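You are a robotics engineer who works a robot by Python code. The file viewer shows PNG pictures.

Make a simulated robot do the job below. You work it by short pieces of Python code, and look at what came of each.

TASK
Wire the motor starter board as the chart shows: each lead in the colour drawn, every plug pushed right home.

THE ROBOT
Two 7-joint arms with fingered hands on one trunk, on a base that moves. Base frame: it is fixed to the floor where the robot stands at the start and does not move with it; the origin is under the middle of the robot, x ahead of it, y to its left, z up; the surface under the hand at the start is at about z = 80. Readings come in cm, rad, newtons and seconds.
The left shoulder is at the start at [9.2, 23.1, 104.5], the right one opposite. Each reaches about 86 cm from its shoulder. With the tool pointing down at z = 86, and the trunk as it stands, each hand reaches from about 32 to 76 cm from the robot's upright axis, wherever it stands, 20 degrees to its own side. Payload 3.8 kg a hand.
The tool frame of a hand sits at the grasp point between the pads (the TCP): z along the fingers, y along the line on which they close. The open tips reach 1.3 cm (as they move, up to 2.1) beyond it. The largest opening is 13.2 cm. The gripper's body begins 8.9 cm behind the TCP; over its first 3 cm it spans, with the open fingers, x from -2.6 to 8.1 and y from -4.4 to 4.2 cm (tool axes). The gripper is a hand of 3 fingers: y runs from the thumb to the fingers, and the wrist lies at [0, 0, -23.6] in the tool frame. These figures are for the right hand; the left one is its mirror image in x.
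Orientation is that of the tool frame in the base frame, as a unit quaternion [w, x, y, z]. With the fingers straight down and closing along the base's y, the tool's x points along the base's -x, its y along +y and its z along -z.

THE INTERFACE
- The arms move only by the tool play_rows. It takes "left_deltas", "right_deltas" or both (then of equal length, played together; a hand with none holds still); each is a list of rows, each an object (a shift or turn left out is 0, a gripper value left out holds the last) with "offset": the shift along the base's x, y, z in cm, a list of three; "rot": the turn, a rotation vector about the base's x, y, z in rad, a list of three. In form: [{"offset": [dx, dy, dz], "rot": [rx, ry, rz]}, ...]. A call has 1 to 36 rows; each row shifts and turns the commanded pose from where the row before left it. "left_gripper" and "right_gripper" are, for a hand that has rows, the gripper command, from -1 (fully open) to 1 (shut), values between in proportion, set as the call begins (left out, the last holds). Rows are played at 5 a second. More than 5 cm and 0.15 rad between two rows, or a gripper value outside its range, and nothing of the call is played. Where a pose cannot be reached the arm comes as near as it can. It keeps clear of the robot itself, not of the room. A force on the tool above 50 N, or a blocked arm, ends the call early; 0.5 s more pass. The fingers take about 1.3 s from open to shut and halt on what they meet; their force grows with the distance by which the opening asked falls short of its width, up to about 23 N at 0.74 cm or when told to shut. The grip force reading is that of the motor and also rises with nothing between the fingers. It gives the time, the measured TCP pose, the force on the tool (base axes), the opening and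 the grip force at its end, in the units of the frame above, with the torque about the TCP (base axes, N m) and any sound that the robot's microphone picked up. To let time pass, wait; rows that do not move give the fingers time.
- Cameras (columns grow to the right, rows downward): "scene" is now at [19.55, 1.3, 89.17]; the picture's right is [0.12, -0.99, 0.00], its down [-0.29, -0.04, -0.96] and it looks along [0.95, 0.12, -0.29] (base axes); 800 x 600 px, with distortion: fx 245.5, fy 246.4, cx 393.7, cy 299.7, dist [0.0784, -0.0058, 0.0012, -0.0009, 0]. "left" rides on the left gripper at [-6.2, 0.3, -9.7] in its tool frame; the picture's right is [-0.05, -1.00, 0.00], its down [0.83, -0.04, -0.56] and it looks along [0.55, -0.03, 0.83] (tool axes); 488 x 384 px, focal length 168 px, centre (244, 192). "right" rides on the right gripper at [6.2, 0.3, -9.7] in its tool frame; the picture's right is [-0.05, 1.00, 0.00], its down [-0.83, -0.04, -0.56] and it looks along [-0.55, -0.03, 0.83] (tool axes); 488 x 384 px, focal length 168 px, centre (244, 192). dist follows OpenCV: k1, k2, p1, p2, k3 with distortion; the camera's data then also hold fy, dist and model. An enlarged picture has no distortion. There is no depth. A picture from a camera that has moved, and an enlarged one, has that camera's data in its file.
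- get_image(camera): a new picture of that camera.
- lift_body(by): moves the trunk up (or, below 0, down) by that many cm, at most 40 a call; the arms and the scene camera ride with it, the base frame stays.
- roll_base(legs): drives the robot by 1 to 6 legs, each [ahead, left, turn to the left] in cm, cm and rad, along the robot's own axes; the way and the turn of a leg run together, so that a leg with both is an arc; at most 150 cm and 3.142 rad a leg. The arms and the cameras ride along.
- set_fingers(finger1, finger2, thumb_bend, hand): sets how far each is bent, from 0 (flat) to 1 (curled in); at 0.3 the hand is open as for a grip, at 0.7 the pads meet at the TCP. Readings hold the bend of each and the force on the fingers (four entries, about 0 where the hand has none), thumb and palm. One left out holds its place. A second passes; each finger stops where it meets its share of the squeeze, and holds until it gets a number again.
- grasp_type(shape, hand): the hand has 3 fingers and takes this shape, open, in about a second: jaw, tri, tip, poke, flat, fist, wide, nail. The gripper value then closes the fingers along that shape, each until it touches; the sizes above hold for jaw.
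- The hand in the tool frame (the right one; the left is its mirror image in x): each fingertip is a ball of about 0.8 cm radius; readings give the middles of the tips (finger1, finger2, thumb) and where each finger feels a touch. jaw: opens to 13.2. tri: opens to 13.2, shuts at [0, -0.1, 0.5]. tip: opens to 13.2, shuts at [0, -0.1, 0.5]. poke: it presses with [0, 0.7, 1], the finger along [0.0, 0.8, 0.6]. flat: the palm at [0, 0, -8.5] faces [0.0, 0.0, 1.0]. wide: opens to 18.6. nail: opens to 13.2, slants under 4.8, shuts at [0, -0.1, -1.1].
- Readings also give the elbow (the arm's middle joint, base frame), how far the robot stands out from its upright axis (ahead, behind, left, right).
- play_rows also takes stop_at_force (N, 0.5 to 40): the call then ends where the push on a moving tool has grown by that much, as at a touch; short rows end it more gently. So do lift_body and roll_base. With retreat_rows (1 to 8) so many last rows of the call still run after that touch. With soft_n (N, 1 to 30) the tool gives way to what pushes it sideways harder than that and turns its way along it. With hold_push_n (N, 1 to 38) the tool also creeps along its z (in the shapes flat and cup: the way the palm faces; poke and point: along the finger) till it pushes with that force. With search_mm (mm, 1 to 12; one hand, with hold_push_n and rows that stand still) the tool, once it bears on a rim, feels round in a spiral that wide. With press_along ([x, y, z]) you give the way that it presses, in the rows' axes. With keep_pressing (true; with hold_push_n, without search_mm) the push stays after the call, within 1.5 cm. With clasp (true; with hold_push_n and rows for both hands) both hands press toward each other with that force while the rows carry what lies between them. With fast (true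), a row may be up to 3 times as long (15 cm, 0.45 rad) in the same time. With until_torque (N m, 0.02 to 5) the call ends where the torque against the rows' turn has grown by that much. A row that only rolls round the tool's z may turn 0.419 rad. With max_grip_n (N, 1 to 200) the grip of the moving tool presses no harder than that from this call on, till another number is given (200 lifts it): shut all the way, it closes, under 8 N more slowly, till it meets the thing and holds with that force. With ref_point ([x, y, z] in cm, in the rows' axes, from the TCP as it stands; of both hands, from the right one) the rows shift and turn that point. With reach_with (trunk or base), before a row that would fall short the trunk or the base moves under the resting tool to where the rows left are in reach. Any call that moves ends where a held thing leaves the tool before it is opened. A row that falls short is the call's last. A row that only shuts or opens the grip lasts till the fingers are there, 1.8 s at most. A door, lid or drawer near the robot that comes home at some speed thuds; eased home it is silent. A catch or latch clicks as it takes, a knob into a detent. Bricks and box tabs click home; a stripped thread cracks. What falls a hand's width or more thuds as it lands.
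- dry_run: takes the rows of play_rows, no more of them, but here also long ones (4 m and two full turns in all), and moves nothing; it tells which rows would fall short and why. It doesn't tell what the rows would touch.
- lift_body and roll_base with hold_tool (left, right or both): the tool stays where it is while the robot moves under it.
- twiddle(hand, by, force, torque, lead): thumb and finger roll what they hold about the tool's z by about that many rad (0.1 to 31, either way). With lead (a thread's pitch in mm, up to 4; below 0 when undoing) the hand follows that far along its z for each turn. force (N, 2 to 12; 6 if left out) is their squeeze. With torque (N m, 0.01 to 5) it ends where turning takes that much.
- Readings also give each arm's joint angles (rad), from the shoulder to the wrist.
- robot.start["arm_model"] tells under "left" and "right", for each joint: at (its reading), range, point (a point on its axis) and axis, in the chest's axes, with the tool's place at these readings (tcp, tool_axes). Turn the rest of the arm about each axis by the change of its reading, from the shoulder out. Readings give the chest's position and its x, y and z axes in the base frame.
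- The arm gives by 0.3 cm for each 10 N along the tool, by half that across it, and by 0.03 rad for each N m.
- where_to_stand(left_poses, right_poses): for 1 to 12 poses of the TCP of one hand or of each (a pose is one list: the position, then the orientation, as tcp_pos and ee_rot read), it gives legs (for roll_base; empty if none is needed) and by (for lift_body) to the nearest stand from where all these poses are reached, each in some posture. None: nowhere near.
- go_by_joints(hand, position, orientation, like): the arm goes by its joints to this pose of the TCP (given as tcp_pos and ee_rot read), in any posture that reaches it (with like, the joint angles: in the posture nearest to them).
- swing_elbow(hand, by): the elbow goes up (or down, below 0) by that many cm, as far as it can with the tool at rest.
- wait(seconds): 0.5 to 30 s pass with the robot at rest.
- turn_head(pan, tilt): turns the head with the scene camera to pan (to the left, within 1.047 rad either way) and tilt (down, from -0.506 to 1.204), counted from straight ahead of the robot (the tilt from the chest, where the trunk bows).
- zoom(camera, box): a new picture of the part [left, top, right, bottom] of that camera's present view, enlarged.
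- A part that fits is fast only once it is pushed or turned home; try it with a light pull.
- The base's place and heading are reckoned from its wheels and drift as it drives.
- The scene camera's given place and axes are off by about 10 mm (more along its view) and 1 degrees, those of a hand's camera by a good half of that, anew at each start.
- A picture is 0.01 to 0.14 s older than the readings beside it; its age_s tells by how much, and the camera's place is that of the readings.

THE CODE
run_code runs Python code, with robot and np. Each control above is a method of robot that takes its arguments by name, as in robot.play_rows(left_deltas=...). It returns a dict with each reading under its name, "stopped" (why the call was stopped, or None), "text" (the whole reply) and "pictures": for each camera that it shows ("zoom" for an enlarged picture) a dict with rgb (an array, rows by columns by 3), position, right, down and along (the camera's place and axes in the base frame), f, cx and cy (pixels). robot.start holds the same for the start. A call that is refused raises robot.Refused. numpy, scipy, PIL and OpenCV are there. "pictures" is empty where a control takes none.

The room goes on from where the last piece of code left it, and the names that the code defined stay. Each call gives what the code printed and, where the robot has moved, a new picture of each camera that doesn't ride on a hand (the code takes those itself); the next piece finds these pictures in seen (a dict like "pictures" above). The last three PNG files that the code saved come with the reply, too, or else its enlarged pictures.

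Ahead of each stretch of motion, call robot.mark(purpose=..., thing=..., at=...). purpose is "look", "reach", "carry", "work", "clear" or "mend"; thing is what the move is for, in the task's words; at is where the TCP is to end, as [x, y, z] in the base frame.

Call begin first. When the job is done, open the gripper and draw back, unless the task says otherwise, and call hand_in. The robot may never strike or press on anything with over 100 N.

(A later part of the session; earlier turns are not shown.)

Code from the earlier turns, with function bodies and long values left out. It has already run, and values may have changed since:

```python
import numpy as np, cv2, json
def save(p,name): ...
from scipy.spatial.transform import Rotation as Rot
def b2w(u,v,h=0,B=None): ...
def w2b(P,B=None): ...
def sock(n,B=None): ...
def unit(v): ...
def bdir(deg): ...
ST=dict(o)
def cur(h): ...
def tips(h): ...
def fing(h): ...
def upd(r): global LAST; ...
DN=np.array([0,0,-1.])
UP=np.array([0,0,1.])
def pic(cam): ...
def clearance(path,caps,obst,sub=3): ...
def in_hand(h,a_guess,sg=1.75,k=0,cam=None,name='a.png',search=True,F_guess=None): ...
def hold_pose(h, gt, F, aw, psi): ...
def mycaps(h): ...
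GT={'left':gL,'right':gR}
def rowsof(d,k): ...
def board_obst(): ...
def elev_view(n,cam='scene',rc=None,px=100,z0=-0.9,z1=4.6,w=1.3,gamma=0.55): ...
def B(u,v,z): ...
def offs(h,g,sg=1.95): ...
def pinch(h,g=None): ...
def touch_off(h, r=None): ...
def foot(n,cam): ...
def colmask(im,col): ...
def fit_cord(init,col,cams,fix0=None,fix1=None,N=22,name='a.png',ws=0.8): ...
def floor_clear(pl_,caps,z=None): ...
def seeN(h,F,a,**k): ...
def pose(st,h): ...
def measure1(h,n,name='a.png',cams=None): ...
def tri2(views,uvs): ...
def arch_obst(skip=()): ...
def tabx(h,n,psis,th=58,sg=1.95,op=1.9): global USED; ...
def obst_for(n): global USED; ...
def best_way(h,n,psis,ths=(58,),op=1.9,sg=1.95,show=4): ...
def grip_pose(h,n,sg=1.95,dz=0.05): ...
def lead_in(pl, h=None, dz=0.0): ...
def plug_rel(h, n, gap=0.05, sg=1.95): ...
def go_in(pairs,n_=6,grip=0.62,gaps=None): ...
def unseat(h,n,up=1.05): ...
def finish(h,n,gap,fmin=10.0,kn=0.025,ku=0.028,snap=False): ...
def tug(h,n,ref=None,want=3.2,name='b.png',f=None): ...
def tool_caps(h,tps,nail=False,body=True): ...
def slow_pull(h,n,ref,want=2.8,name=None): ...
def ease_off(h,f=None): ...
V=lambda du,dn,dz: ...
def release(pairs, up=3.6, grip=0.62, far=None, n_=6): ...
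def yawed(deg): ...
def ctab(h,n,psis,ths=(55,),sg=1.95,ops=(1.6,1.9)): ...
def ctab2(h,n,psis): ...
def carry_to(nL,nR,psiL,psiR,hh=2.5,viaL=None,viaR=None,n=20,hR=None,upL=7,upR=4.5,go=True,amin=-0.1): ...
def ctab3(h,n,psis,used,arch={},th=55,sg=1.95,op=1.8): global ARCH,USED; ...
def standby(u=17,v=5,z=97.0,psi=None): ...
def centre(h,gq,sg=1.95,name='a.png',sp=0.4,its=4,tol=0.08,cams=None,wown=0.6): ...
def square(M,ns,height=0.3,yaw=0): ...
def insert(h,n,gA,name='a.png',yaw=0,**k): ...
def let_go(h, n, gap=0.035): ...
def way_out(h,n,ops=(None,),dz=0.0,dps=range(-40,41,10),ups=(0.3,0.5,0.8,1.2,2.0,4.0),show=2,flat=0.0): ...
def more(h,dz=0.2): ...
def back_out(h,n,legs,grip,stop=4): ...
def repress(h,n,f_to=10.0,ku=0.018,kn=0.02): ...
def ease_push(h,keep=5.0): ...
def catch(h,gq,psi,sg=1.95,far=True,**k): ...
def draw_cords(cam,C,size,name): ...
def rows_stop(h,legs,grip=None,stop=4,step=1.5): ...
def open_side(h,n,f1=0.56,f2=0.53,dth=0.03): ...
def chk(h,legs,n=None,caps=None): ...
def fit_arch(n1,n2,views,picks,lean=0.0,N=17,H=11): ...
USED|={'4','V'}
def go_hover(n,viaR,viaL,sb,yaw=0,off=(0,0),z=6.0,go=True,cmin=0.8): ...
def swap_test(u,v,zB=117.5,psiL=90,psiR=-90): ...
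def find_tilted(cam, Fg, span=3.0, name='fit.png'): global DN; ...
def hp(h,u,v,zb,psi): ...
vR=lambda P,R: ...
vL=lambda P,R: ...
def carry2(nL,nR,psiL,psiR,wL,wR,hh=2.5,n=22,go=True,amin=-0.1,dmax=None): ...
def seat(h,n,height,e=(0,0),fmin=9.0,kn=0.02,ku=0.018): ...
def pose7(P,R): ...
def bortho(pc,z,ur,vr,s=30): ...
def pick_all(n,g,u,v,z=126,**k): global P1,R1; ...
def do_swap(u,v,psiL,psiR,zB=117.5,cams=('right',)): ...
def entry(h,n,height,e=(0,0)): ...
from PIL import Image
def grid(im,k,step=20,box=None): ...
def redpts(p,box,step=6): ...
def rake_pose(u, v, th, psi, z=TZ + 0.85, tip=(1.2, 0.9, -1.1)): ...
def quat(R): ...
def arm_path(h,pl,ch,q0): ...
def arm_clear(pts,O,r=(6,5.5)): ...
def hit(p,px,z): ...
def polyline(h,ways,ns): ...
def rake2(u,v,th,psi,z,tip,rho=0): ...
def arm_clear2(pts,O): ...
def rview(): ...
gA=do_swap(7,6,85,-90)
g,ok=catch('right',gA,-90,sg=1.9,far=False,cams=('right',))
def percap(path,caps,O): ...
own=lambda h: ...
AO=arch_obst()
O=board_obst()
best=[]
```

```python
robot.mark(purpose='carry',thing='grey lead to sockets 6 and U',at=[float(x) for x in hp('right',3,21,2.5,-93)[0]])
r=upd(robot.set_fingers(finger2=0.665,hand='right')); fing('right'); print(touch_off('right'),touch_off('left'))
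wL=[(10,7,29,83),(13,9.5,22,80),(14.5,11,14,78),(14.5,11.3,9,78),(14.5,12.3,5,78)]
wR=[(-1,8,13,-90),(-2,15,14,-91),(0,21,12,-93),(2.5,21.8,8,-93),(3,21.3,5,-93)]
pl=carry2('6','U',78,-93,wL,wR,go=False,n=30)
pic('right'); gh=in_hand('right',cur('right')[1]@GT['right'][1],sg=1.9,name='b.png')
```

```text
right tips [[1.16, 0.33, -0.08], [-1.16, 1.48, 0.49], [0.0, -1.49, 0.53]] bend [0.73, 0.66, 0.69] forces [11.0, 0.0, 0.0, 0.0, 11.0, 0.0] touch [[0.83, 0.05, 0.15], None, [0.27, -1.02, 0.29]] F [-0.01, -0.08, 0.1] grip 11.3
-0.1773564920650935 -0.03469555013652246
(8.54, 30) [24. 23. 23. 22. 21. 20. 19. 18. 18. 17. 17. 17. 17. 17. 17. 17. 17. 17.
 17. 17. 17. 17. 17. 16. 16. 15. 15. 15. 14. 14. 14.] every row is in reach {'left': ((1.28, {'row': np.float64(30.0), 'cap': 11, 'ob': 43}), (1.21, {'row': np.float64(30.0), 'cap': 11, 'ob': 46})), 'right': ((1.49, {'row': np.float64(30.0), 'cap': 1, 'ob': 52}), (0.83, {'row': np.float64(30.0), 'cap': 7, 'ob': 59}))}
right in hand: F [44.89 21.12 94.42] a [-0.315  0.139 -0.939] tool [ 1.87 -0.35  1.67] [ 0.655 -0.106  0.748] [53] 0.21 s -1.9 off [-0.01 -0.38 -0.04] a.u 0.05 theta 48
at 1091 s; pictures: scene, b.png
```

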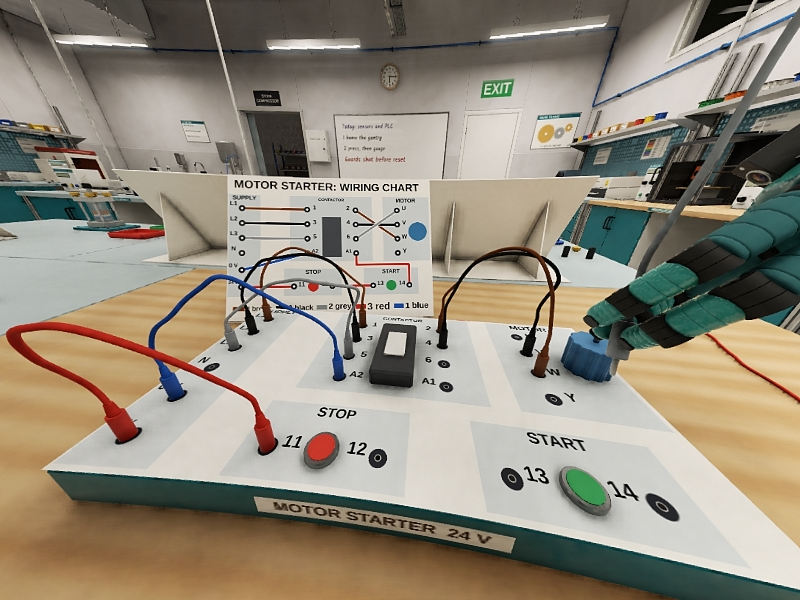

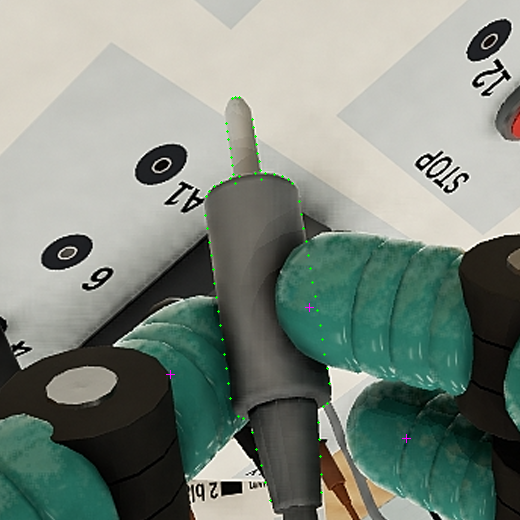

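```python
r=pinch('right'); print([round(touch_off('right'),2)])
pic('right'); gh=in_hand('right',cur('right')[1]@gh['t'][1],sg=1.9,name='b.png'); GT['right']=gh['t']
ctab2('right','U',(-80,-86,-90,-94,-98,-103))
```

```text
right tips [[1.22, 1.34, 0.59], [-1.16, 1.48, 0.49], [-0.04, -0.69, 0.32]] bend [0.67, 0.66, 0.71] forces [11.7, 0.1, 0.0, 0.0, 11.7, 0.1] touch [[0.91, 0.93, 0.51], None, [0.35, -0.11, 0.53]] F [0.06, -0.19, -0.06] grip 11.9
[-0.07]
right in hand: F [45.31 21.3  94.53] a [ 0.158  0.092 -0.983] tool [ 1.43 -0.49  1.76] [ 0.36  -0.479  0.8  ] [63] 0.37 s -1.74 off [-0.17  0.04  0.1 ] a.u -0.13 theta 53
 -80 ik 0.0 0.74  0.58 c2  @( 3.0,17.0) cord  0.48 c3
 -86 ik 0.0 0.69  0.57 c2  @( 3.0,17.0) cord  0.70 c3
 -90 ik 0.0 0.65  0.58 c2  @( 3.0,17.0) cord  0.80 c2
 -94 ik 0.0 0.61  0.61 c2  @( 3.0,17.0) cord  0.79 c1
 -98 ik 0.0 0.56  0.64 c2  @( 3.0,17.0) cord  0.76 c1
-103 ik 0.0 0.51  0.65 c1  @( 3.0,17.0) cord  0.75 c1
at 1093 s; pictures: scene, b.png
```

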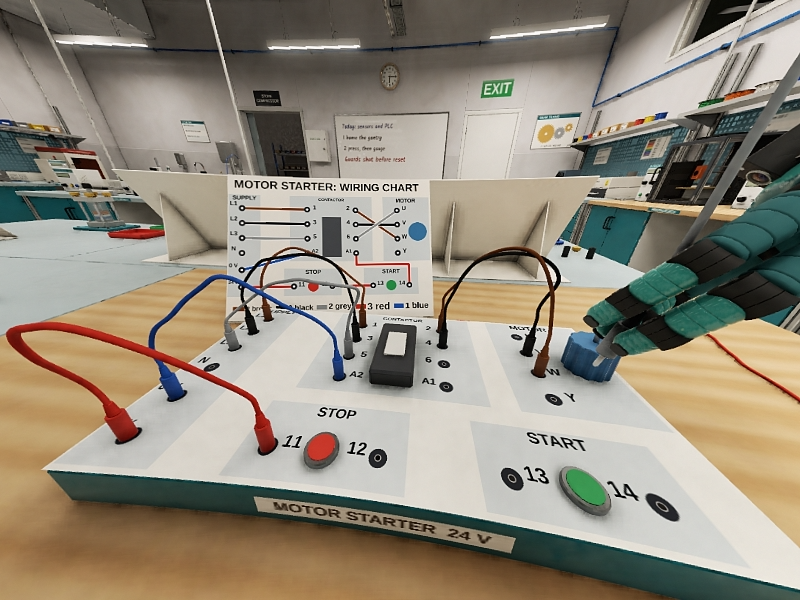

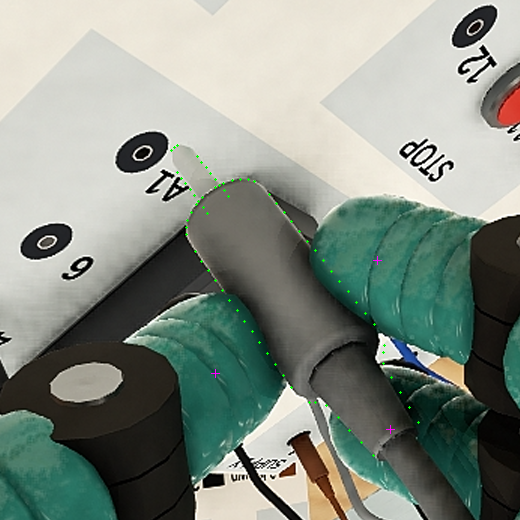

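```python
wR=[(-1,8,13,-90),(-2,15,14,-91),(0,21,12,-92),(2.5,21.8,8,-92),(3,21.3,5,-92)]
r=carry2('6','U',78,-92,wL,wR,go=True,n=32,amin=0.3)
p=pic('right'); q=pic('left')
Image.fromarray(np.hstack([q['rgb'],p['rgb']]).astype(np.uint8)).resize((1464,576)).save('b.png')
```

```text
(9.1, 32) [23. 23. 22. 21. 21. 20. 19. 19. 18. 18. 17. 17. 17. 17. 17. 17. 17. 17.
 17. 17. 17. 17. 17. 17. 17. 16. 16. 15. 15. 15. 14. 14. 14.] every row is in reach {'left': ((1.28, {'row': np.float64(32.0), 'cap': 11, 'ob': 43}), (1.21, {'row': np.float64(32.0), 'cap': 11, 'ob': 46})), 'right': ((1.22, {'row': np.float64(32.0), 'cap': 1, 'ob': 52}), (1.11, {'row': np.float64(32.0), 'cap': 1, 'ob': 60}))}
left at [56.56 29.79 89.38] off [ 0.14 -0.08  0.06] ang 0.52 F [0.17, 0.02, -0.15] q [ 1.25  0.72 -1.08  1.7  -1.73  1.01  1.82]
right at [62.49 17.05 89.08] off [-0.02 -0.03 -0.07] ang 0.55 F [0.2, 0.06, -0.51] q [ 1.07  0.73 -0.6   1.18  1.6  -1.44 -1.79]
['stops so far: 1, the hardest at 54 N']
left tips [[-1.2, 1.18, 0.31], [1.28, 2.11, 0.46], [0.06, -0.79, 0.39]] bend [0.68, 0.62, 0.71] forces [16.8, 0.1, 0.1, 0.1, 17.0, 0.0] touch [[-0.86, 0.8, 0.24], None, [-0.25, -0.21, 0.24]] F [0.17, 0.02, -0.15] grip 16.4
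right tips [[1.22, 1.43, 0.58], [-1.16, 1.48, 0.49], [-0.03, -0.6, 0.32]] bend [0.66, 0.66, 0.71] forces [11.8, 0.0, 0.0, 0.0, 11.9, 0.0] touch [[0.87, 0.89, 0.52], None, [0.34, -0.05, 0.36]] F [0.2, 0.06, -0.51] grip 11.7
0.007421871109409886 0.01954248855343305
at 1100 s; pictures: scene, b.png
```

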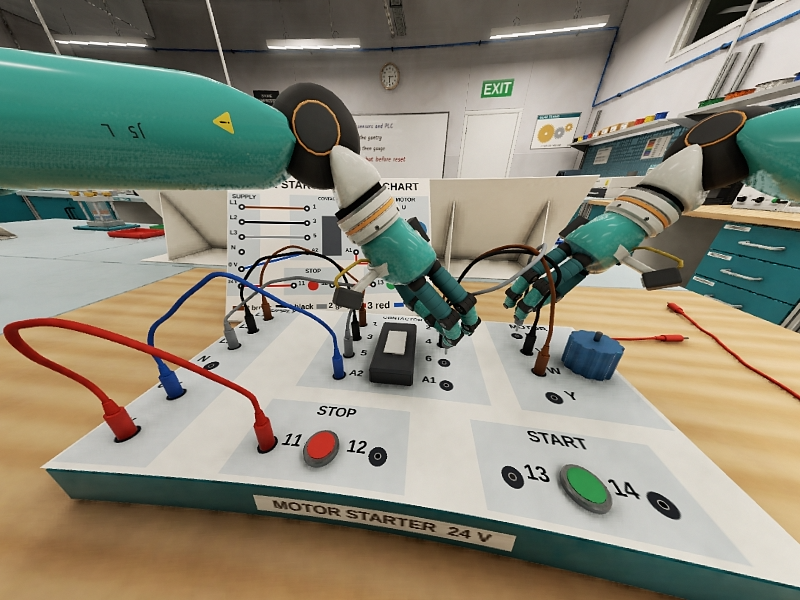

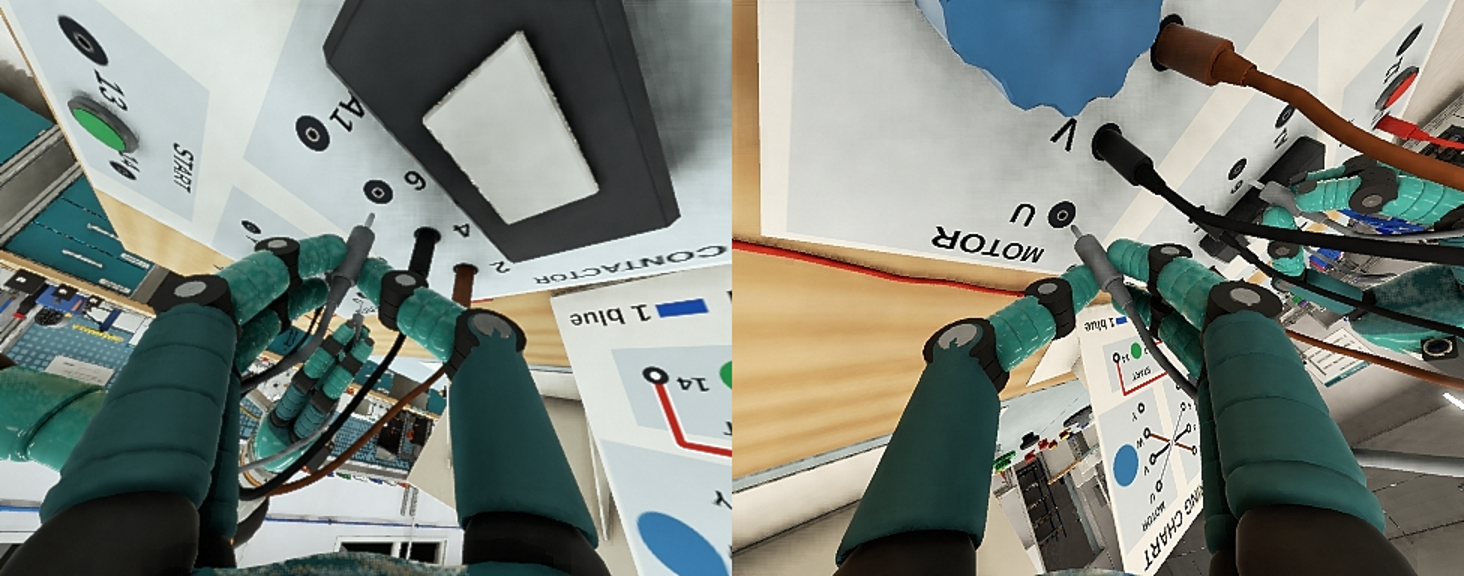

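```python
Z=robot.zoom(camera='scene',box=[410,220,610,370])['pictures']['zoom']; Image.fromarray(np.asarray(Z['rgb']).astype(np.uint8)).save('c.png')
gB=measure1('left','6','b.png'); gA=measure1('right','U','a.png')
```

```text
left 6 tip-hole [ 0.17 -0.13  1.26] tilt 3.4 [ 0.057 -0.015] ['scene', 'left', 'right'] [(24, 0.006), (29, 0.004), (31, 0.006)] True tool [-1.45 -0.29  1.74] [-0.466 -0.312  0.828]
right U tip-hole [0.06 0.22 0.83] tilt 1.6 [-0.027  0.005] ['scene', 'right', 'left'] [(29, 0.006), (28, 0.005), (28, 0.01)] True tool [ 1.37 -0.45  1.99] [ 0.383 -0.458  0.802]
at 1100 s; pictures: c.png, b.png, a.png
```

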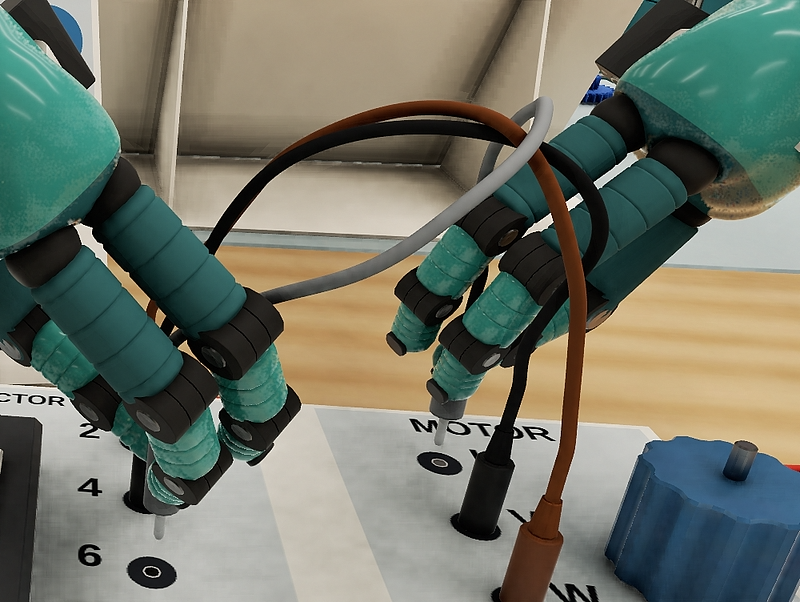

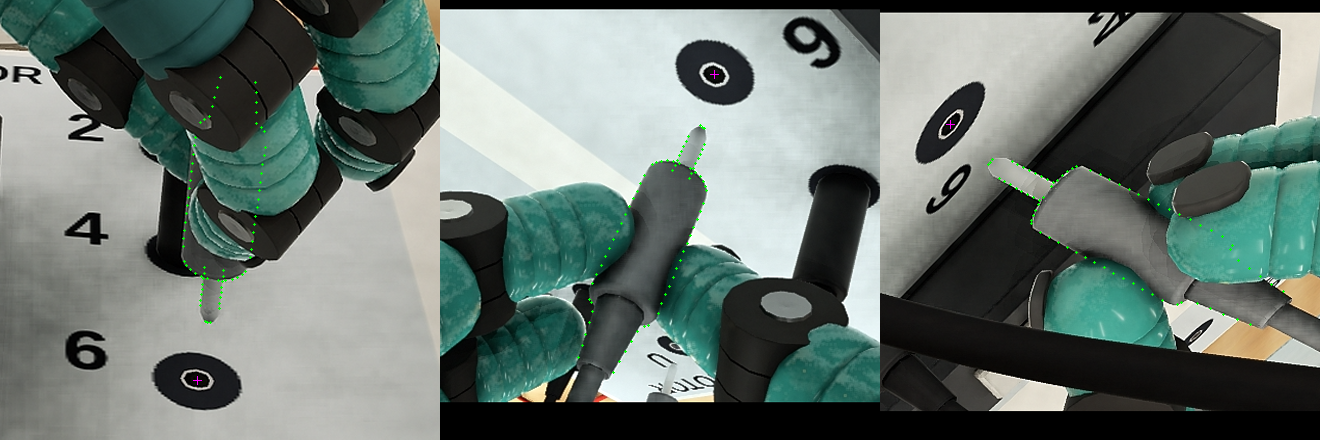

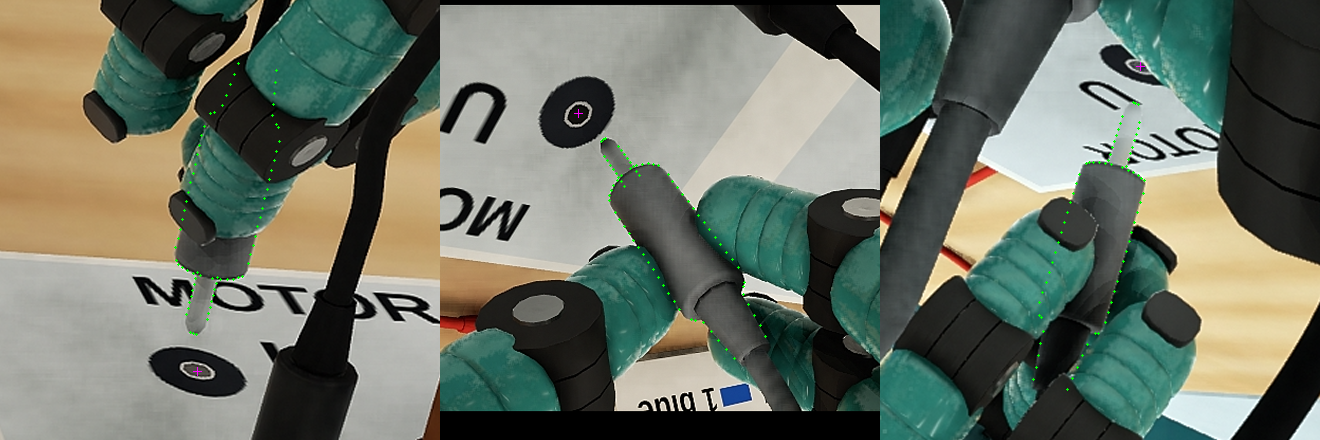

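```python
robot.mark(purpose='work',thing='grey lead plug into socket U',at=[float(x) for x in cur('right')[0]+[0,0,-2.2]])
ok,g2=insert('right','U',gA); print(ok)
if ok:
    ims=[elev_view('U',c,gamma=0.45) for c in ('scene','right')]; Image.fromarray(np.hstack(ims)).resize((936,990)).save('b.png')
```

```text
right U tip-hole [0.03 0.04 0.24] tilt 0.4 [0.002 0.007] ['scene', 'right', 'left'] [(27, 0.009), (28, 0.006), (26, 0.011)] True tool [ 1.37 -0.44  1.98] [ 0.381 -0.457  0.803]
right U entry pinch moved [ 0.05 -0.04] gap~ 0.59 F [0.5 0.2 3.3]  [] [11.8, 11.8] off -0.06
right U push pinch moved [-0.07  0.02] gap~ 0.06 F [-0.2  0.  10. ]  [] [12.3, 13.4] off -0.13
right U more pinch moved [0.05 0.05] gap~ -0.17 F [ 0.3 -0.   9. ]  [] [12.1, 12.8] off -0.02
right U more pinch moved [0.02 0.09] gap~ -0.31 F [-1.1 -0.1  8.9]  ['heard: snap'] [12.0, 13.7] off 0.07
right U more pinch moved [-0.06 -0.  ] gap~ -0.4 F [ 0.6 -0.3 10.1]  [] [12.9, 12.1] off 0.01
True
at 1112 s; pictures: scene, a.png, b.png
```

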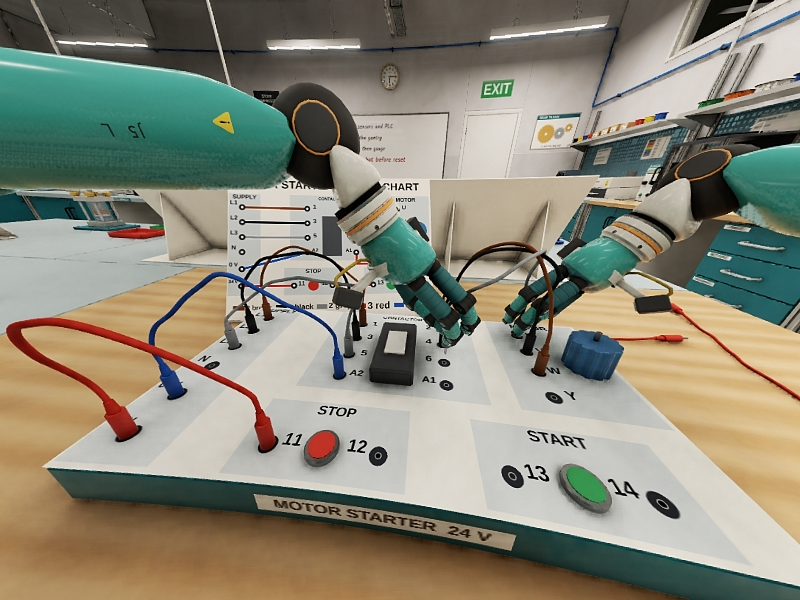

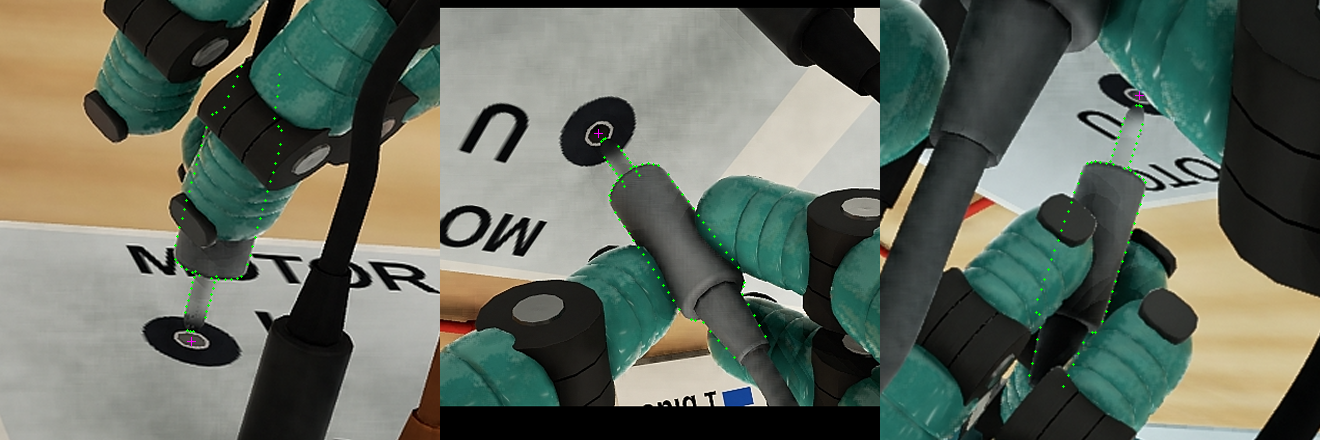

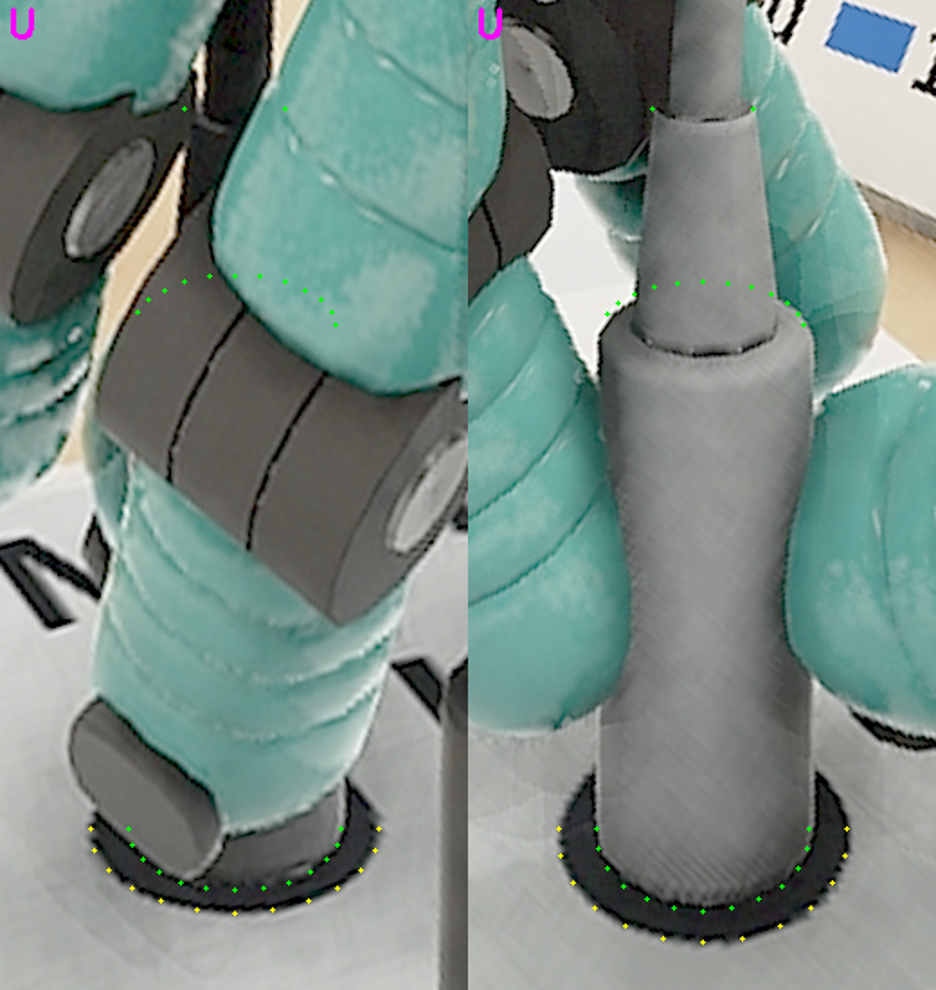

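```python
def release_opts(h,n,f1s,f2s,ths,dps=range(-40,41,10),ups=(0.3,0.6,1.0,1.6,3.0),show=8,extra=[]):
    O,AO=obst_for(n); AO=AO+extra; own=[(sock(n)+[0,0,0.6],sock(n)+[0,0,2.2],0.59),(sock(n),sock(n)+[0,0,4.5],0.32)]
    P,R=cur(h); z=unit(-R[:,2]*[1,1,0]); psi0=np.degrees(np.arctan2(z@bdir(90),z@bdir(0))); sx=1 if h=='right' else -1; out=[]
    for f1 in f1s:
      for f2 in f2s:
        for th in ths:
          cp=tool_caps(h,[(1.22*sx,0.8+(0.7-f1)*16.5,0.47),(-1.2*sx,0.8+(0.7-f2)*16.5,0.47),(0,-0.85-(0.7-th)*16.5,0.4)])
          for dp in dps:
            for up in ups:
                d=unit(bdir(psi0+dp)+UP*up); path=(np.array([P,P+d*1,P+d*2.5,P+d*6]),Rot.from_matrix([R]*4)); p2=(path[0][:3]+d*0.3,Rot.from_matrix([R]*3))
                c=(clearance(path,cp,O,3)[0],clearance(path,cp,AO,3)[0],clearance(p2,cp,own,4)[0]); out.append((round(min(c[0],c[1]+0.2,c[2]+0.1,0.6)+0.02*sum(c),2),f1,f2,th,round(psi0+dp),up,c))
    out.sort(key=lambda z:-z[0])
    for o in out[:show]: print(o)
    return out
print([w2b(t).round(1) for t in tips('right')])
out=release_opts('right','U',(0.65,0.63,0.61),(0.63,0.60,0.56),(0.6,),dps=range(-30,31,10))
```

```text
[array([ 3.5, 20.1,  1.5]), array([ 4.4, 22.1,  2.5]), array([ 2.6, 22.2,  1.6])]
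(0.17, 0.61, 0.63, 0.6, -60, 3.0, (0.17, 0.33, 0.06))
(0.17, 0.61, 0.6, 0.6, -60, 3.0, (0.17, 0.33, 0.06))
(0.17, 0.61, 0.56, 0.6, -60, 3.0, (0.17, 0.33, 0.06))
(0.15, 0.61, 0.63, 0.6, -80, 3.0, (0.26, 0.47, 0.03))
(0.15, 0.61, 0.63, 0.6, -70, 3.0, (0.22, 0.42, 0.04))
(0.15, 0.61, 0.6, 0.6, -80, 3.0, (0.26, 0.47, 0.03))
(0.15, 0.61, 0.6, 0.6, -70, 3.0, (0.22, 0.42, 0.04))
(0.15, 0.61, 0.56, 0.6, -80, 3.0, (0.26, 0.47, 0.03))
at 1112 s; pictures: none, as the robot has not moved
```

```python
P,R=cur('right'); Bm=np.array([bdir(90),bdir(180),UP]); print((Bm@R).T.round(2)); print(ST['right_fingertips'])
cp=mycaps('right')
for i in (2,3,7,8,12,13): print(i,w2b(P+R@cp[i][0]).round(1),w2b(P+R@cp[i][1]).round(1))
Z0=robot.zoom(camera='scene',box=[450,225,610,345])['pictures']['zoom']; Z1=robot.zoom(camera='left',box=[130,190,330,347])['pictures']['zoom']; Z2=robot.zoom(camera='right',box=[170,130,420,327])['pictures']['zoom']
br=lambda im,g=0.7:(255*(np.asarray(im)/255.)**g).astype(np.uint8)
Image.fromarray(br(Z0['rgb'])).save('a.png'); Image.fromarray(np.hstack([cv2.resize(br(Z['rgb']),(732,576),interpolation=cv2.INTER_CUBIC) for Z in (Z1,Z2)])).save('b.png')
```

```text
[[-0.5  -0.77 -0.39]
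 [ 0.62 -0.64  0.47]
 [ 0.6   0.   -0.8 ]]
[[1.19, 1.71, 0.74], [-1.16, 1.48, 0.49], [-0.02, -0.13, 0.12]]
2 [ 3.3 19.2  3.6] [ 1.4 18.6  7.3]
3 [ 1.4 18.6  7.3] [ 1.4 18.6  7.3]
7 [ 4.2 21.1  4.6] [ 2.5 20.5  8.2]
8 [ 2.5 20.5  8.2] [ 2.5 20.5  8.2]
12 [ 0.5 23.2  2.4] [-2.5 24.2  4.4]
13 [-2.5 24.2  4.4] [-2.5 24.2  4.4]
at 1116 s; pictures: a.png, b.png
```

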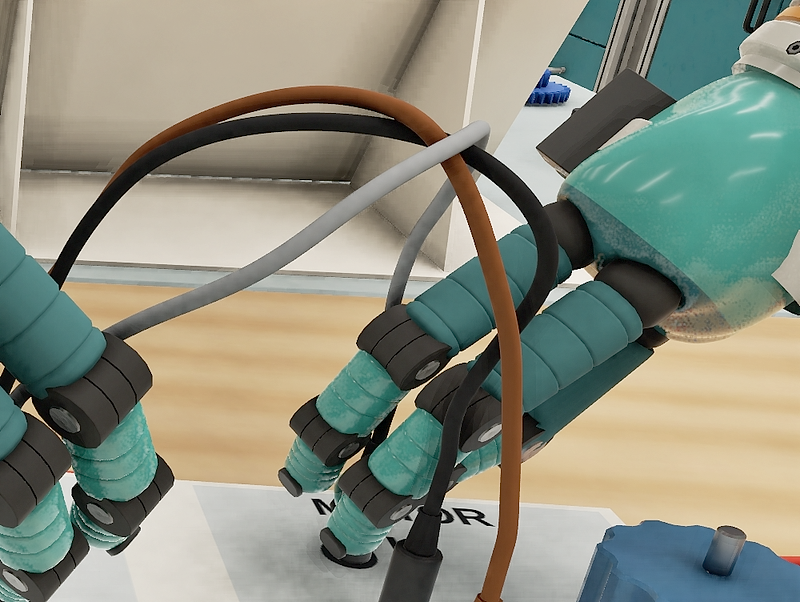

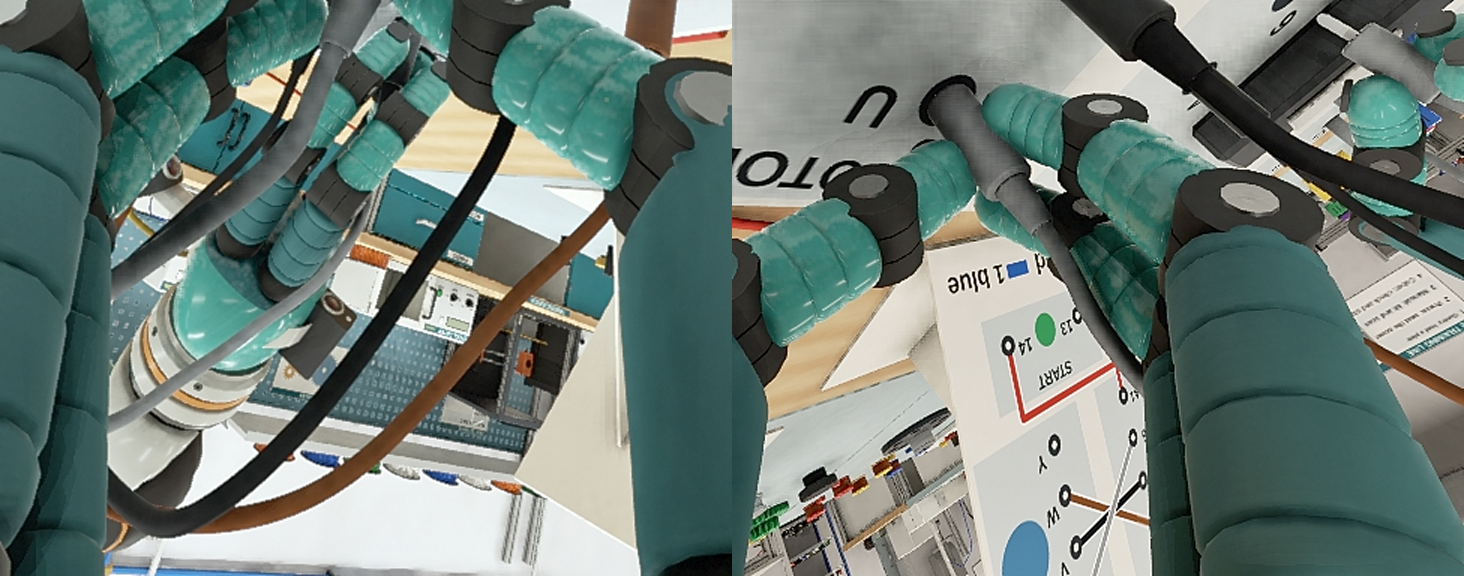

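```python
robot.mark(purpose='clear',thing='grey lead plug in socket U',at=[float(x) for x in cur('right')[0]+bdir(-90)*8+[0,0,4]])
ease_push('right',4.0); fing('right'); print([w2b(t).round(1) for t in tips('right')])
leg=[b2w(*q) for q in ((3,21,4),(3.1,20.7,7),(3.3,19.6,10),(3.7,17,12.8),(4,14,14))]
ex=[(leg[i],leg[i+1],-0.1) for i in range(1,4)]
out=release_opts('right','U',(0.64,0.62,0.60),(0.48,0.43,0.38,0.33),(0.6,),dps=range(-20,21,5),ups=(0.15,0.3,0.5,0.8,1.2),extra=ex,show=10)
```

```text
eased [0.3 1.1 6.3]
right tips [[1.19, 1.71, 0.74], [-1.16, 1.48, 0.49], [-0.02, -0.13, 0.12]] bend [0.64, 0.66, 0.74] forces [12.5, 0.1, 0.0, 0.0, 12.3, 0.0] touch [[0.96, 1.4, 0.54], None, [0.27, 0.46, 0.15]] F [-0.7, -0.9, 6.3] grip 12.7
[array([ 3.5, 20.1,  1.5]), array([ 4.4, 22. ,  2.5]), array([ 2.6, 22.2,  1.6])]
(-0.59, 0.64, 0.43, 0.6, -100, 0.15, (0.52, -0.78, -0.44))
(-0.59, 0.64, 0.43, 0.6, -100, 0.3, (0.52, -0.78, -0.45))
(-0.59, 0.64, 0.43, 0.6, -100, 0.5, (0.52, -0.78, -0.45))
(-0.59, 0.64, 0.43, 0.6, -95, 0.15, (0.52, -0.78, -0.4))
(-0.59, 0.64, 0.43, 0.6, -95, 0.3, (0.52, -0.78, -0.4))
(-0.59, 0.64, 0.43, 0.6, -95, 0.5, (0.52, -0.78, -0.4))
(-0.59, 0.64, 0.43, 0.6, -90, 0.15, (0.52, -0.78, -0.37))
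(-0.59, 0.64, 0.43, 0.6, -90, 0.3, (0.52, -0.78, -0.37))
(-0.59, 0.64, 0.43, 0.6, -90, 0.5, (0.52, -0.78, -0.37))
(-0.59, 0.64, 0.43, 0.6, -85, 0.3, (0.52, -0.78, -0.34))
at 1116 s; pictures: scene
```

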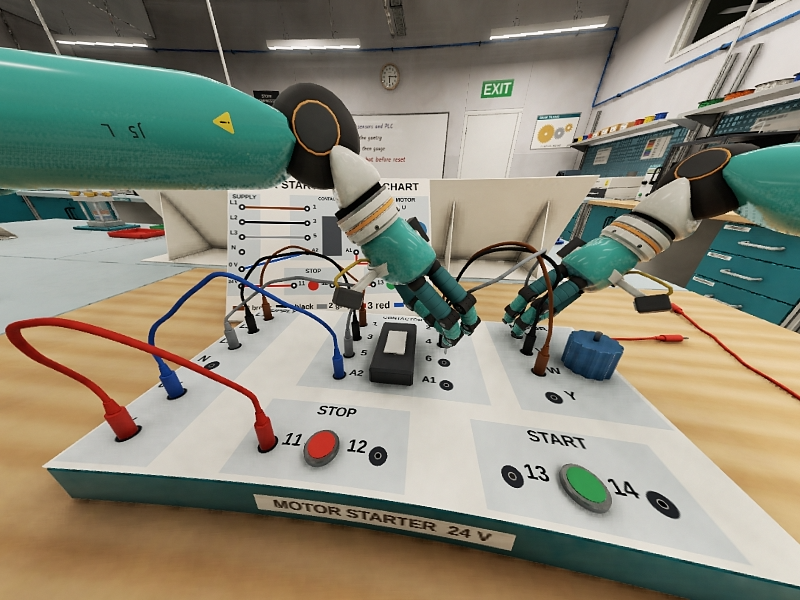

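```python
out=release_opts('right','U',(0.63,0.615,0.60),(0.48,0.43,0.38,0.33),(0.6,),dps=range(-20,21,5),ups=(0.15,0.3,0.5,0.8,1.2),show=10)
P,R=cur('right')
for f1,f2 in ((0.615,0.43),(0.615,0.38)):
    cp=tool_caps('right',[(1.22,0.8+(0.7-f1)*16.5,0.47),(-1.2,0.8+(0.7-f2)*16.5,0.47),(0,-2.5,0.4)])
    print([[w2b(P+R@cp[i][0]).round(1).tolist() for i in I] for I in ((0,1,3),(5,6,8))])
```

```text
(0.15, 0.6, 0.48, 0.6, -105, 1.2, (0.14, 0.35, 0.04))
(0.15, 0.6, 0.48, 0.6, -100, 1.2, (0.14, 0.35, 0.08))
(0.15, 0.6, 0.48, 0.6, -95, 0.8, (0.14, 0.35, 0.06))
(0.15, 0.6, 0.48, 0.6, -95, 1.2, (0.14, 0.35, 0.11))
(0.15, 0.6, 0.48, 0.6, -90, 0.5, (0.14, 0.32, 0.07))
(0.15, 0.6, 0.48, 0.6, -90, 0.8, (0.14, 0.33, 0.11))
(0.15, 0.6, 0.48, 0.6, -90, 1.2, (0.14, 0.35, 0.14))
(0.15, 0.6, 0.43, 0.6, -105, 1.2, (0.14, 0.35, 0.04))
(0.15, 0.6, 0.43, 0.6, -100, 1.2, (0.14, 0.35, 0.08))
(0.15, 0.6, 0.43, 0.6, -95, 0.8, (0.14, 0.35, 0.06))
[[[3.6, 19.7, 2.0], [3.4, 18.8, 4.2], [1.6, 18.3, 7.5]], [[6.7, 19.7, 4.3], [6.5, 18.7, 6.5], [3.9, 19.0, 9.3]]]
[[[3.6, 19.7, 2.0], [3.4, 18.8, 4.2], [1.6, 18.3, 7.5]], [[7.2, 19.2, 4.7], [7.0, 18.2, 6.9], [4.2, 18.7, 9.5]]]
at 1116 s; pictures: none, as the robot has not moved
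```

```python
r=upd(robot.set_fingers(finger1=0.61,finger2=0.44,thumb_bend=0.62,hand='right')); pic('right'); fing('right'); USED.add('U'); print([w2b(t).round(1) for t in tips('right')])
res=way_out('right','U',dps=range(-20,21,5),flat=0.03,show=4)
Z0=robot.zoom(camera='scene',box=[450,225,610,345])['pictures']['zoom']; Z1=robot.zoom(camera='left',box=[130,190,330,347])['pictures']['zoom']; Z2=robot.zoom(camera='right',box=[170,130,420,327])['pictures']['zoom']
Image.fromarray(br(Z0['rgb'])).save('a.png'); Image.fromarray(np.hstack([cv2.resize(br(Z['rgb']),(732,576),interpolation=cv2.INTER_CUBIC) for Z in (Z1,Z2)])).save('b.png')
```

```text
right tips [[1.22, 2.0, 0.7], [-1.15, 5.04, 0.45], [-0.04, -1.87, 0.14]] bend [0.62, 0.44, 0.62] forces [0.0, 0.0, 0.0, 0.1, 14.4, 0.1] touch [None, None, [0.53, -2.02, 1.22]] F [-2.58, 1.81, 8.54] grip 7.1
[array([ 3.8, 19.8,  2. ]), array([ 6.7, 19.7,  4.5]), array([ 1.7, 23.2,  1.2])]
right U op None psi -69 (2.0, (0.22, 0.4, 0.05))
right U op None psi -74 (0.8, (0.16, 0.35, -0.0))
right U op None psi -74 (1.2, (0.18, 0.4, 0.01))
right U op None psi -74 (2.0, (0.25, 0.46, 0.03))
at 1119 s; pictures: scene, a.png, b.png
```

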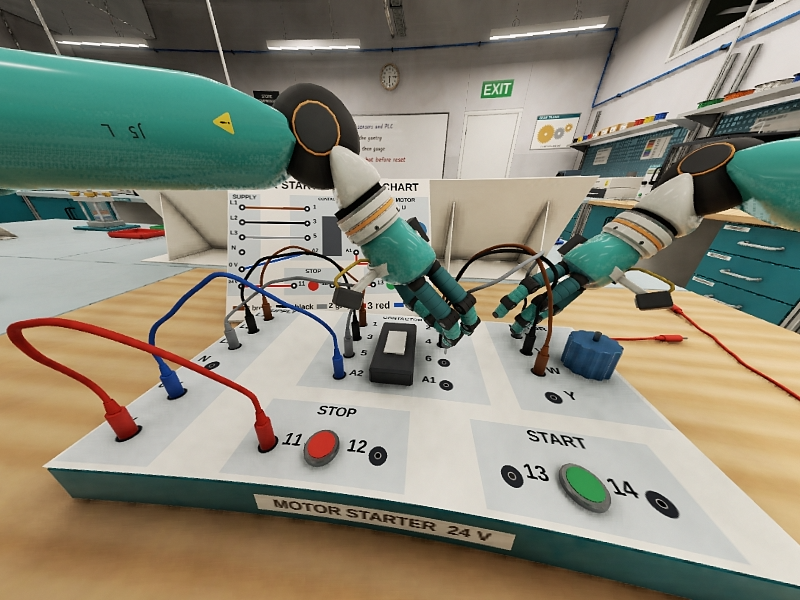

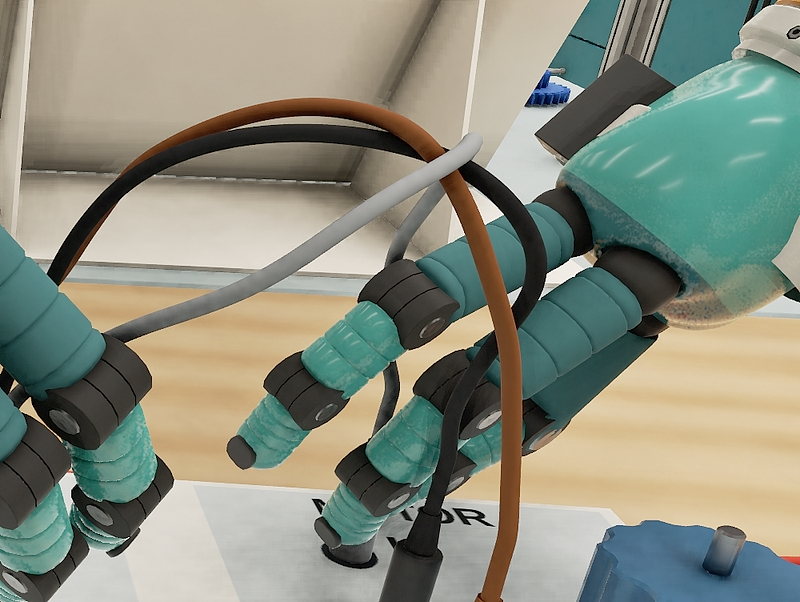

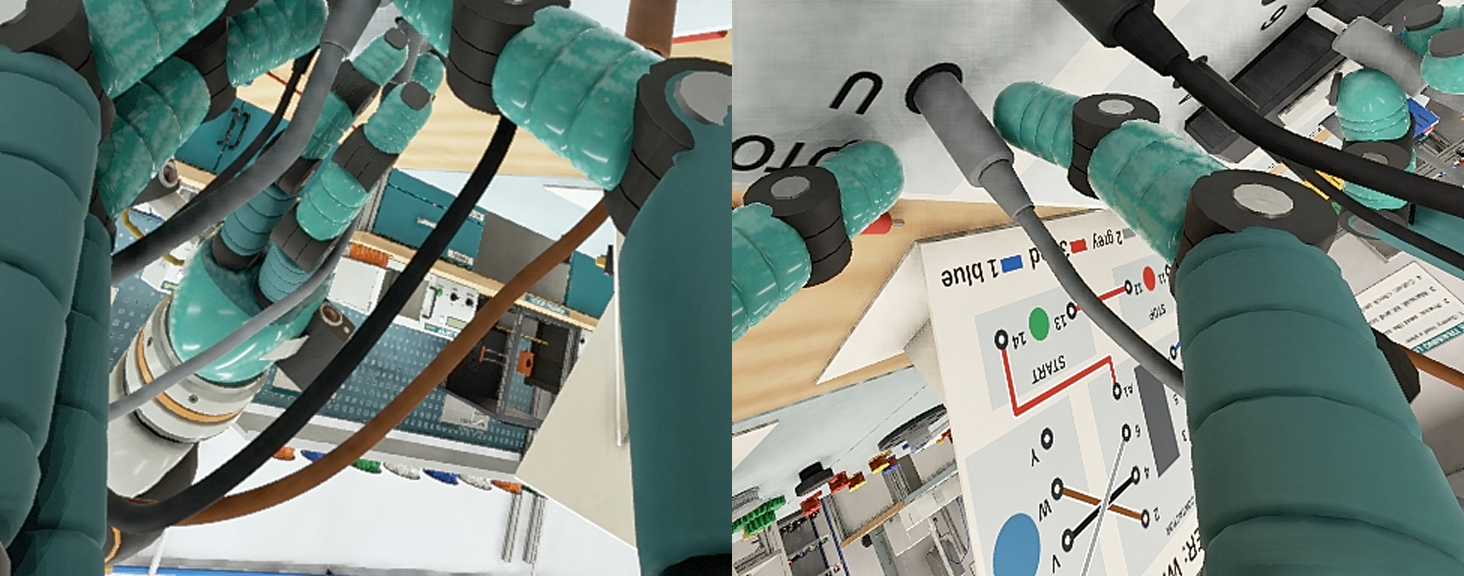

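```python
legs=[unit(bdir(-78)+UP*1.6)*1.5,unit(bdir(-86)+UP*0.7)*3,unit(bdir(-92)+UP*0.5)*6]
chk('right',legs,'U')
rows_stop('right',legs); fing('right'); print([w2b(t).round(1) for t in tips('right')])
Z0=robot.zoom(camera='scene',box=[430,215,650,380])['pictures']['zoom']; Image.fromarray(br(Z0['rgb'])).save('a.png'); save(pic('right'),'b.png')
```

```text
(0.25, {'row': np.float64(0.8), 'cap': 1, 'ob': 47}) (0.47, {'row': np.float64(0.8), 'cap': 1, 'ob': 61}) 0.01
right moved [ 0.1 -0.2  0.3] stopped in row 1 (right hand): the force [] [-1.0, -0.7, 8.1] [[0.8, 1.47, 0.55], None, [0.5, -2.48, 1.51]]
right tips [[1.22, 2.0, 0.7], [-1.32, 5.16, 0.53], [0.01, -2.14, 0.54]] bend [0.61, 0.44, 0.63] forces [1.2, 0.0, 0.0, 0.1, 8.0, 0.0] touch [[0.8, 1.47, 0.55], None, [0.5, -2.48, 1.51]] F [-1.0, -0.7, 8.1] grip 4.7
[array([ 3.5, 20. ,  2.3]), array([ 6.7, 19.9,  4.9]), array([ 1.5, 23.6,  1. ])]
at 1124 s; pictures: scene, a.png, b.png
```

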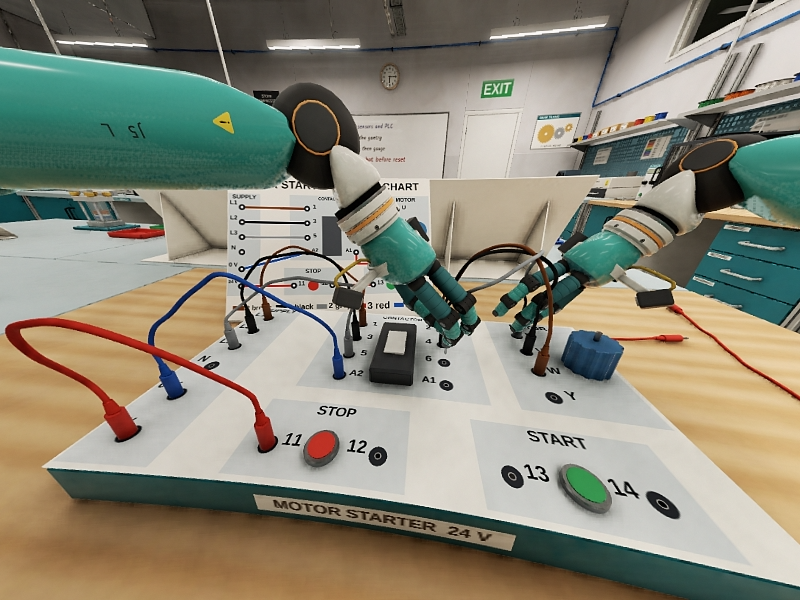

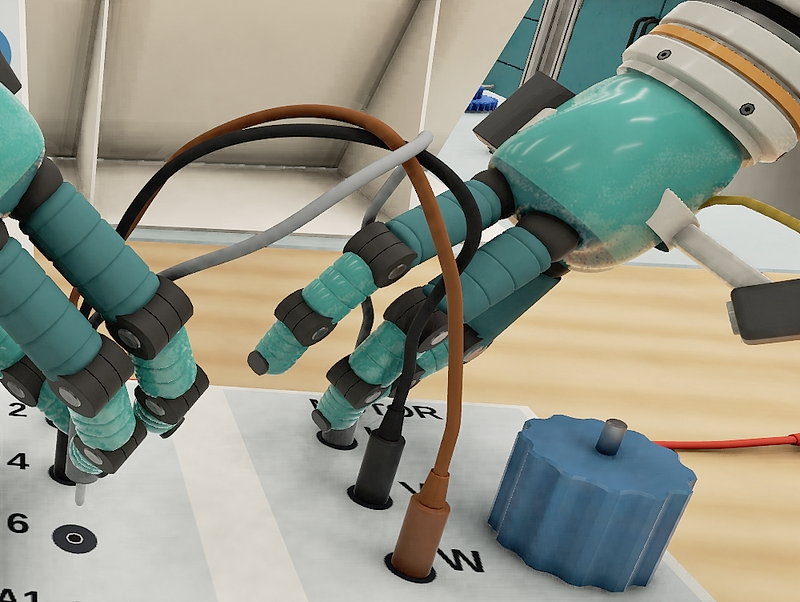

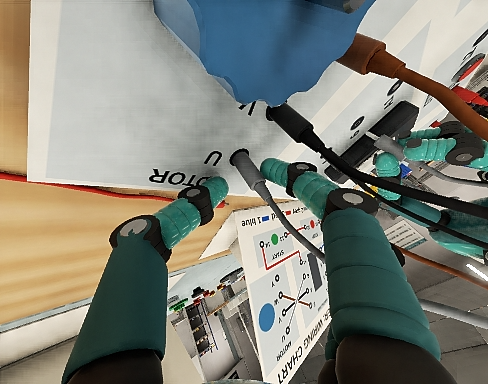

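```python
d=UP*1.1+bdir(0)*0.4+bdir(90)*0.1
chk('right',[d],'U')
r=upd(robot.play_rows(right_deltas=rowsof(d,2)+[{}])); fing('right'); print([w2b(t).round(1) for t in tips('right')]); pic('right')
res=way_out('right','U',dps=range(-20,21,5),ups=(0.3,0.5,0.8,1.2),flat=0.03,show=5)
```

```text
(0.28, {'row': np.float64(1.0), 'cap': 1, 'ob': 47}) (0.42, {'row': np.float64(1.0), 'cap': 1, 'ob': 61}) -0.18
right tips [[1.25, 2.27, 0.59], [-1.32, 5.16, 0.53], [0.01, -2.11, 0.39]] bend [0.61, 0.44, 0.62] forces [0.1, 0.1, 0.0, 0.0, 0.0, 0.0] touch None F [0.6, 0.3, -0.7] grip 0.0
[array([ 3.8, 19. ,  3.2]), array([ 6.9, 19.2,  5.6]), array([ 1.7, 22.8,  1.8])]
right U op None psi -109 (1.2, (0.13, 0.22, 0.42))
right U op None psi -109 (0.8, (0.11, 0.22, 0.34))
right U op None psi -104 (1.2, (0.11, 0.19, 0.5))
right U op None psi -109 (0.5, (0.08, 0.23, 0.33))
right U op None psi -104 (0.8, (0.08, 0.19, 0.44))
at 1128 s; pictures: scene
```

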